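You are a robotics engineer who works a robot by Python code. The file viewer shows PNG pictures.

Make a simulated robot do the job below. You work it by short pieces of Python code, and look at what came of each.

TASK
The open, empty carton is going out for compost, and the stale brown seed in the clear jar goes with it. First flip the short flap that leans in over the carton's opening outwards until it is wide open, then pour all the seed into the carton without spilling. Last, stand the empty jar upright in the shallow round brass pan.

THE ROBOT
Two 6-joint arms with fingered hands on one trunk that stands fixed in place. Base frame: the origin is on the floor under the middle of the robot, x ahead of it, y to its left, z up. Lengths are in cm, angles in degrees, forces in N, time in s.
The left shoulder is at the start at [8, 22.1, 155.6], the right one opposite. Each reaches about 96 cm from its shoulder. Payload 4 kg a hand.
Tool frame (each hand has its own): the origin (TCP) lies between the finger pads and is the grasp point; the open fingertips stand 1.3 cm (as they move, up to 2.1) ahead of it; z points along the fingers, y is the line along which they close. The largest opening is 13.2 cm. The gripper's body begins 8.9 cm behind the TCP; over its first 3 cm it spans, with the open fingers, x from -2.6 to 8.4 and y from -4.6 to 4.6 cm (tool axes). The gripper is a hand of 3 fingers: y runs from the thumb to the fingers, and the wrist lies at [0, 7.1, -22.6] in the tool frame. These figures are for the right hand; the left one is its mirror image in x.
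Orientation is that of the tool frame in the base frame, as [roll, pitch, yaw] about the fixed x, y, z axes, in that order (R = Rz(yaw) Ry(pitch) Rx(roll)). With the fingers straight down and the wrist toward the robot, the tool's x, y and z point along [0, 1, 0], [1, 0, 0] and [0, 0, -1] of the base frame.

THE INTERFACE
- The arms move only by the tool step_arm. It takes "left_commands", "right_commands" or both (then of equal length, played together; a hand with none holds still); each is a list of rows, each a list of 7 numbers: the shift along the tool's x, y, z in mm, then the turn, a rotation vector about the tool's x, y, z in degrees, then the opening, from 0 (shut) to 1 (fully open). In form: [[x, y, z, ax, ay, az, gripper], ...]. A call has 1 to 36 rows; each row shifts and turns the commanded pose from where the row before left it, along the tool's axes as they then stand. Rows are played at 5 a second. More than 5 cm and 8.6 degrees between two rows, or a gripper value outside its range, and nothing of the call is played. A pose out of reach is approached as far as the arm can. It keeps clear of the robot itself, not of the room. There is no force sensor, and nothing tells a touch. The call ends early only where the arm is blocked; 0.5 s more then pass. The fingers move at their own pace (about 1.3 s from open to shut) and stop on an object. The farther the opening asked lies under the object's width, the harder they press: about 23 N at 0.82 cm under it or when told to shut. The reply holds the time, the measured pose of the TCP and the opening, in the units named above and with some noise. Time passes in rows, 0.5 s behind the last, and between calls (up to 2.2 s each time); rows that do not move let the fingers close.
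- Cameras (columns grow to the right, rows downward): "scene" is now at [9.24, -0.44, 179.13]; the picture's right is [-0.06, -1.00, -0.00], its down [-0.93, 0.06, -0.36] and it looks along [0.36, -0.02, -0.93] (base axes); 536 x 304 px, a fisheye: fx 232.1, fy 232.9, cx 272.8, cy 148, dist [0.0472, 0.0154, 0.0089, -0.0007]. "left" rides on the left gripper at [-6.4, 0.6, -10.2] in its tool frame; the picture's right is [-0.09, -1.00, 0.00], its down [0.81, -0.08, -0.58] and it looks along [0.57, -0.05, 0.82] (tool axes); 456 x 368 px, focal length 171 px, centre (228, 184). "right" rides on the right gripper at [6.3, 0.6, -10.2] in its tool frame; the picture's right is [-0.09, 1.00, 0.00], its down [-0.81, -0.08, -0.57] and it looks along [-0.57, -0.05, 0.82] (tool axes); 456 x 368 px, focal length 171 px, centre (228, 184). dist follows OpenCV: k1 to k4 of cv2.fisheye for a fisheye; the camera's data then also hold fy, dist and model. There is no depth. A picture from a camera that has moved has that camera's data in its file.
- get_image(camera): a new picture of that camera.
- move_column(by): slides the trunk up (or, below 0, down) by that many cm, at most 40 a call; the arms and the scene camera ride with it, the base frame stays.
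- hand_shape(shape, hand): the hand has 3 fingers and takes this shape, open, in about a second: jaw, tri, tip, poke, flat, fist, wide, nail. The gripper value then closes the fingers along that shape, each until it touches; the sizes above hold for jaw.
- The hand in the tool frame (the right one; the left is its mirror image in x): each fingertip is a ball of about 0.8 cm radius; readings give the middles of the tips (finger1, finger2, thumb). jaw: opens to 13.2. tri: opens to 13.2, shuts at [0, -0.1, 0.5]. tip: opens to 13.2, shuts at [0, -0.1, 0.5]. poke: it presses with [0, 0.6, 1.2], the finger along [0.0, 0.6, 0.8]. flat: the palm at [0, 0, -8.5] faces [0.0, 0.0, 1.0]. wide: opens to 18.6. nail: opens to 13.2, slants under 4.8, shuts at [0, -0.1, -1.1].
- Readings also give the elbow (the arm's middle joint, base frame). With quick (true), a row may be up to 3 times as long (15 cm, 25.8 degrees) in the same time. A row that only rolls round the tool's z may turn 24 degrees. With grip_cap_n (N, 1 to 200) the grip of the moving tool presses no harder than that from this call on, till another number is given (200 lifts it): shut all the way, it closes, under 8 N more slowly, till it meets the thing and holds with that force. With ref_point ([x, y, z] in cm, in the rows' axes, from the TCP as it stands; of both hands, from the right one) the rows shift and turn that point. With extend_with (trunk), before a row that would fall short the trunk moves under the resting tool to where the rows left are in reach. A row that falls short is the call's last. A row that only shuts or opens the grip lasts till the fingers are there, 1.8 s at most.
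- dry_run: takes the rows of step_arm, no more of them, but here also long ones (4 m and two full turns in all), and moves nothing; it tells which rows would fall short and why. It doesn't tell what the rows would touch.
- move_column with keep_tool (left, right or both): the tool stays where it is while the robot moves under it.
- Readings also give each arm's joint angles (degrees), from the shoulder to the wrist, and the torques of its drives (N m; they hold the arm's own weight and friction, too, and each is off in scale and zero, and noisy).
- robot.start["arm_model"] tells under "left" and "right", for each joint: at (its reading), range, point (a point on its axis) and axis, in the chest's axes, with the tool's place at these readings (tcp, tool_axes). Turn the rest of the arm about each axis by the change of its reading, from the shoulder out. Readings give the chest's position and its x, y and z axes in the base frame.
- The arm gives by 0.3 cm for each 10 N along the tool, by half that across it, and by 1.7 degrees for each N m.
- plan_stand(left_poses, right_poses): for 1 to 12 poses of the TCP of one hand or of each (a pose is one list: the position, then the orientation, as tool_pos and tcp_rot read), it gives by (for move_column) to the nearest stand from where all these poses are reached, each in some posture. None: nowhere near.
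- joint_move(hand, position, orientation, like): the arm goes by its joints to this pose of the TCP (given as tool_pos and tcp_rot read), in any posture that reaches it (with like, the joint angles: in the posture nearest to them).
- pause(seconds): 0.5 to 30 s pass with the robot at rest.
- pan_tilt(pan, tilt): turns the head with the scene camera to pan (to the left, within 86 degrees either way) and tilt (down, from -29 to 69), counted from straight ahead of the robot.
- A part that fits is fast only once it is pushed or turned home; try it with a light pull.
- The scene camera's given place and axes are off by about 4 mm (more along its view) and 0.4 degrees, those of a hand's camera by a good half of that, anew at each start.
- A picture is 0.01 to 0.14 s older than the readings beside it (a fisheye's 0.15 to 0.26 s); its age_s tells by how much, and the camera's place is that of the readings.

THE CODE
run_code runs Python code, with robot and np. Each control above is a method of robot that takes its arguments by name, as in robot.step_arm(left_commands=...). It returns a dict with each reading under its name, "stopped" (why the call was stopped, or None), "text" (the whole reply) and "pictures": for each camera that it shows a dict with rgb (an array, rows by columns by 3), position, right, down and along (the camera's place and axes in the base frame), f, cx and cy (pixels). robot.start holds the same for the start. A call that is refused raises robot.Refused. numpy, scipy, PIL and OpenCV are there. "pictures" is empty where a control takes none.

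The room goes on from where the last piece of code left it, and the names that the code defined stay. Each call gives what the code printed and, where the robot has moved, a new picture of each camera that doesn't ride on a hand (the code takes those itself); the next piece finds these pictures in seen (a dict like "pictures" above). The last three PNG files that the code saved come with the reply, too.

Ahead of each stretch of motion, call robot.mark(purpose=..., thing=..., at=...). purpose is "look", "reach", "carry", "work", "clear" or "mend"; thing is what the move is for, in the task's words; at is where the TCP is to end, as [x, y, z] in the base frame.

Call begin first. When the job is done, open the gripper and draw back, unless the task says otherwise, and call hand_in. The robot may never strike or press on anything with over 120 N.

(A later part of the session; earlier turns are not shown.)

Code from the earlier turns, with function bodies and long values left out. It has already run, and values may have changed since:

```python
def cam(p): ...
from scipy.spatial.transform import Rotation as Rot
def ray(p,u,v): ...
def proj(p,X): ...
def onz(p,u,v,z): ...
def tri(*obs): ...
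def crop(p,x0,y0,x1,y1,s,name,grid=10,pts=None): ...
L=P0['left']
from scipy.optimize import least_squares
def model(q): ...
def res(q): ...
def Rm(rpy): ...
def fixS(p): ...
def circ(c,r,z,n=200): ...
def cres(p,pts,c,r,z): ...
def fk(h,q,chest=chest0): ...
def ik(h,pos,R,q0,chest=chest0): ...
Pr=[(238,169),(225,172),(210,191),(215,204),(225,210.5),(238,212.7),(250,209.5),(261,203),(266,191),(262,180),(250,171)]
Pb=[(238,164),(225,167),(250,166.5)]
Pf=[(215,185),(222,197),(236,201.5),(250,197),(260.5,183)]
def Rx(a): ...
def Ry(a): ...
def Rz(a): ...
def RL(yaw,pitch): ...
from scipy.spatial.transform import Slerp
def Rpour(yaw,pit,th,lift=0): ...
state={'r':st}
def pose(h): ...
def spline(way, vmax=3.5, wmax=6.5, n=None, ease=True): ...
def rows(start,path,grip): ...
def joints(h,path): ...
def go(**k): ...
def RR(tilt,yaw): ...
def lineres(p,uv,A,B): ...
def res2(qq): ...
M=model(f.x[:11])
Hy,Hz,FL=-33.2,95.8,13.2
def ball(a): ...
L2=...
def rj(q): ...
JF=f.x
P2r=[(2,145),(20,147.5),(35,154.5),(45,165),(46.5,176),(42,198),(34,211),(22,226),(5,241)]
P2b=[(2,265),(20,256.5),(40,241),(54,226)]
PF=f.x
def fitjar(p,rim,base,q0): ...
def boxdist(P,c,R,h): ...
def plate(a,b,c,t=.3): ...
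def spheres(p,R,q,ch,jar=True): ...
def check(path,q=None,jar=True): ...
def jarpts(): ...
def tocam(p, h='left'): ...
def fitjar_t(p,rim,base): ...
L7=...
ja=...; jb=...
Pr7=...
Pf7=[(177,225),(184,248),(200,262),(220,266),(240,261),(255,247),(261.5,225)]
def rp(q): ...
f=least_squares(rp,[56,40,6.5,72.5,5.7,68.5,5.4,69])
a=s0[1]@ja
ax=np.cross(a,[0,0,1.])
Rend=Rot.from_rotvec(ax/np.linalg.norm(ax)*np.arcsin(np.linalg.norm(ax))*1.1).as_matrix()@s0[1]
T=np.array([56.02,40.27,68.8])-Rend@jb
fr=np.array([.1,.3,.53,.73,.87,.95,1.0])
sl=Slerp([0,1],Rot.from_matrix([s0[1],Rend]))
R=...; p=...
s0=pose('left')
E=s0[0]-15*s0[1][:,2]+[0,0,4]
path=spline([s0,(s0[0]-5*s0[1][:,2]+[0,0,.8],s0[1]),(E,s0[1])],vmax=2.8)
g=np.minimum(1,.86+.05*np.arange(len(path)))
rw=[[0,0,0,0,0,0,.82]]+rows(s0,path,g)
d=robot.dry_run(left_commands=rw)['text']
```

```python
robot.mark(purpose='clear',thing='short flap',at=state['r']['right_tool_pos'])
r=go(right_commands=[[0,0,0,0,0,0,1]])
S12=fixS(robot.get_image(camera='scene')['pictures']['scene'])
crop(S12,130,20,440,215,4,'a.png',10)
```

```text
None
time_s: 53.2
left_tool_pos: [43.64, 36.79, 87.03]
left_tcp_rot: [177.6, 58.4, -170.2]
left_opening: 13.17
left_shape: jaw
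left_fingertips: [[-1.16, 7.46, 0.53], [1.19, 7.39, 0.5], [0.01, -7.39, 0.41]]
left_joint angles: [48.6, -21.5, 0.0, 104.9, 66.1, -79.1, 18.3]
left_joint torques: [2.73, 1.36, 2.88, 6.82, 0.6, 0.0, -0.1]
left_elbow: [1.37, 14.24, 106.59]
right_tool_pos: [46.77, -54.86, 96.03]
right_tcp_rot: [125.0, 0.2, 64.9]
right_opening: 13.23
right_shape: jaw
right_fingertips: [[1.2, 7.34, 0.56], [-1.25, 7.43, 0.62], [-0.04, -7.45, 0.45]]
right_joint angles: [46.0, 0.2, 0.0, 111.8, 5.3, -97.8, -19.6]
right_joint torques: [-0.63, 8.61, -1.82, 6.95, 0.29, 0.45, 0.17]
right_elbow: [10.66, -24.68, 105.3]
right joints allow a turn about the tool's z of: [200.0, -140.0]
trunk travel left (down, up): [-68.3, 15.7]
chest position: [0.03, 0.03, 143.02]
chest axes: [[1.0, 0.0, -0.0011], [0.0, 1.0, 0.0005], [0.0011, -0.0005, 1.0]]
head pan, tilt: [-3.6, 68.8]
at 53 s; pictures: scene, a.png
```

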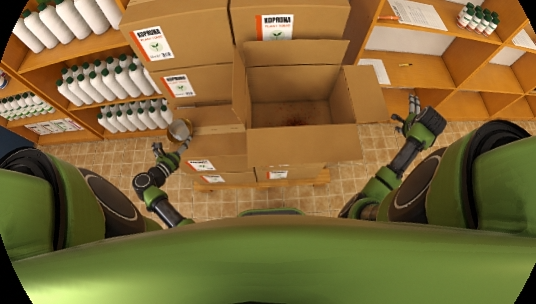

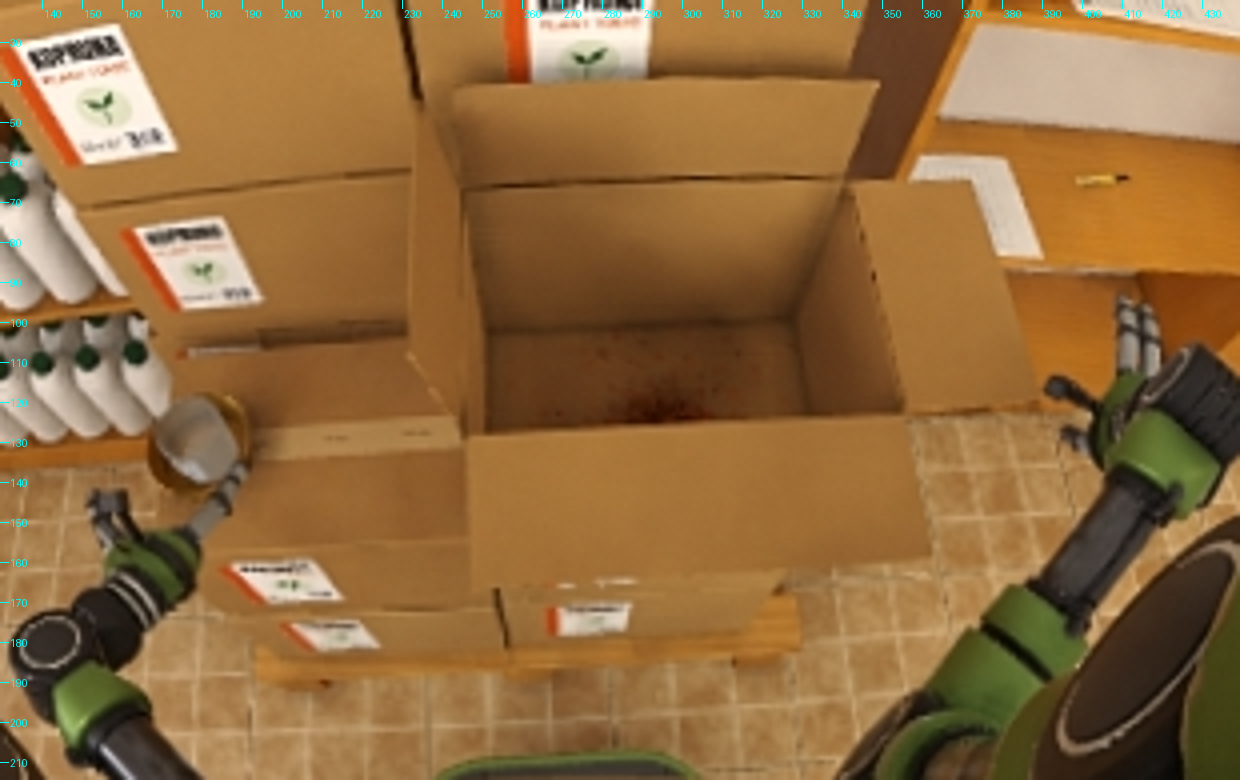

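Request:
hand_in()

```text
Handed in.
```

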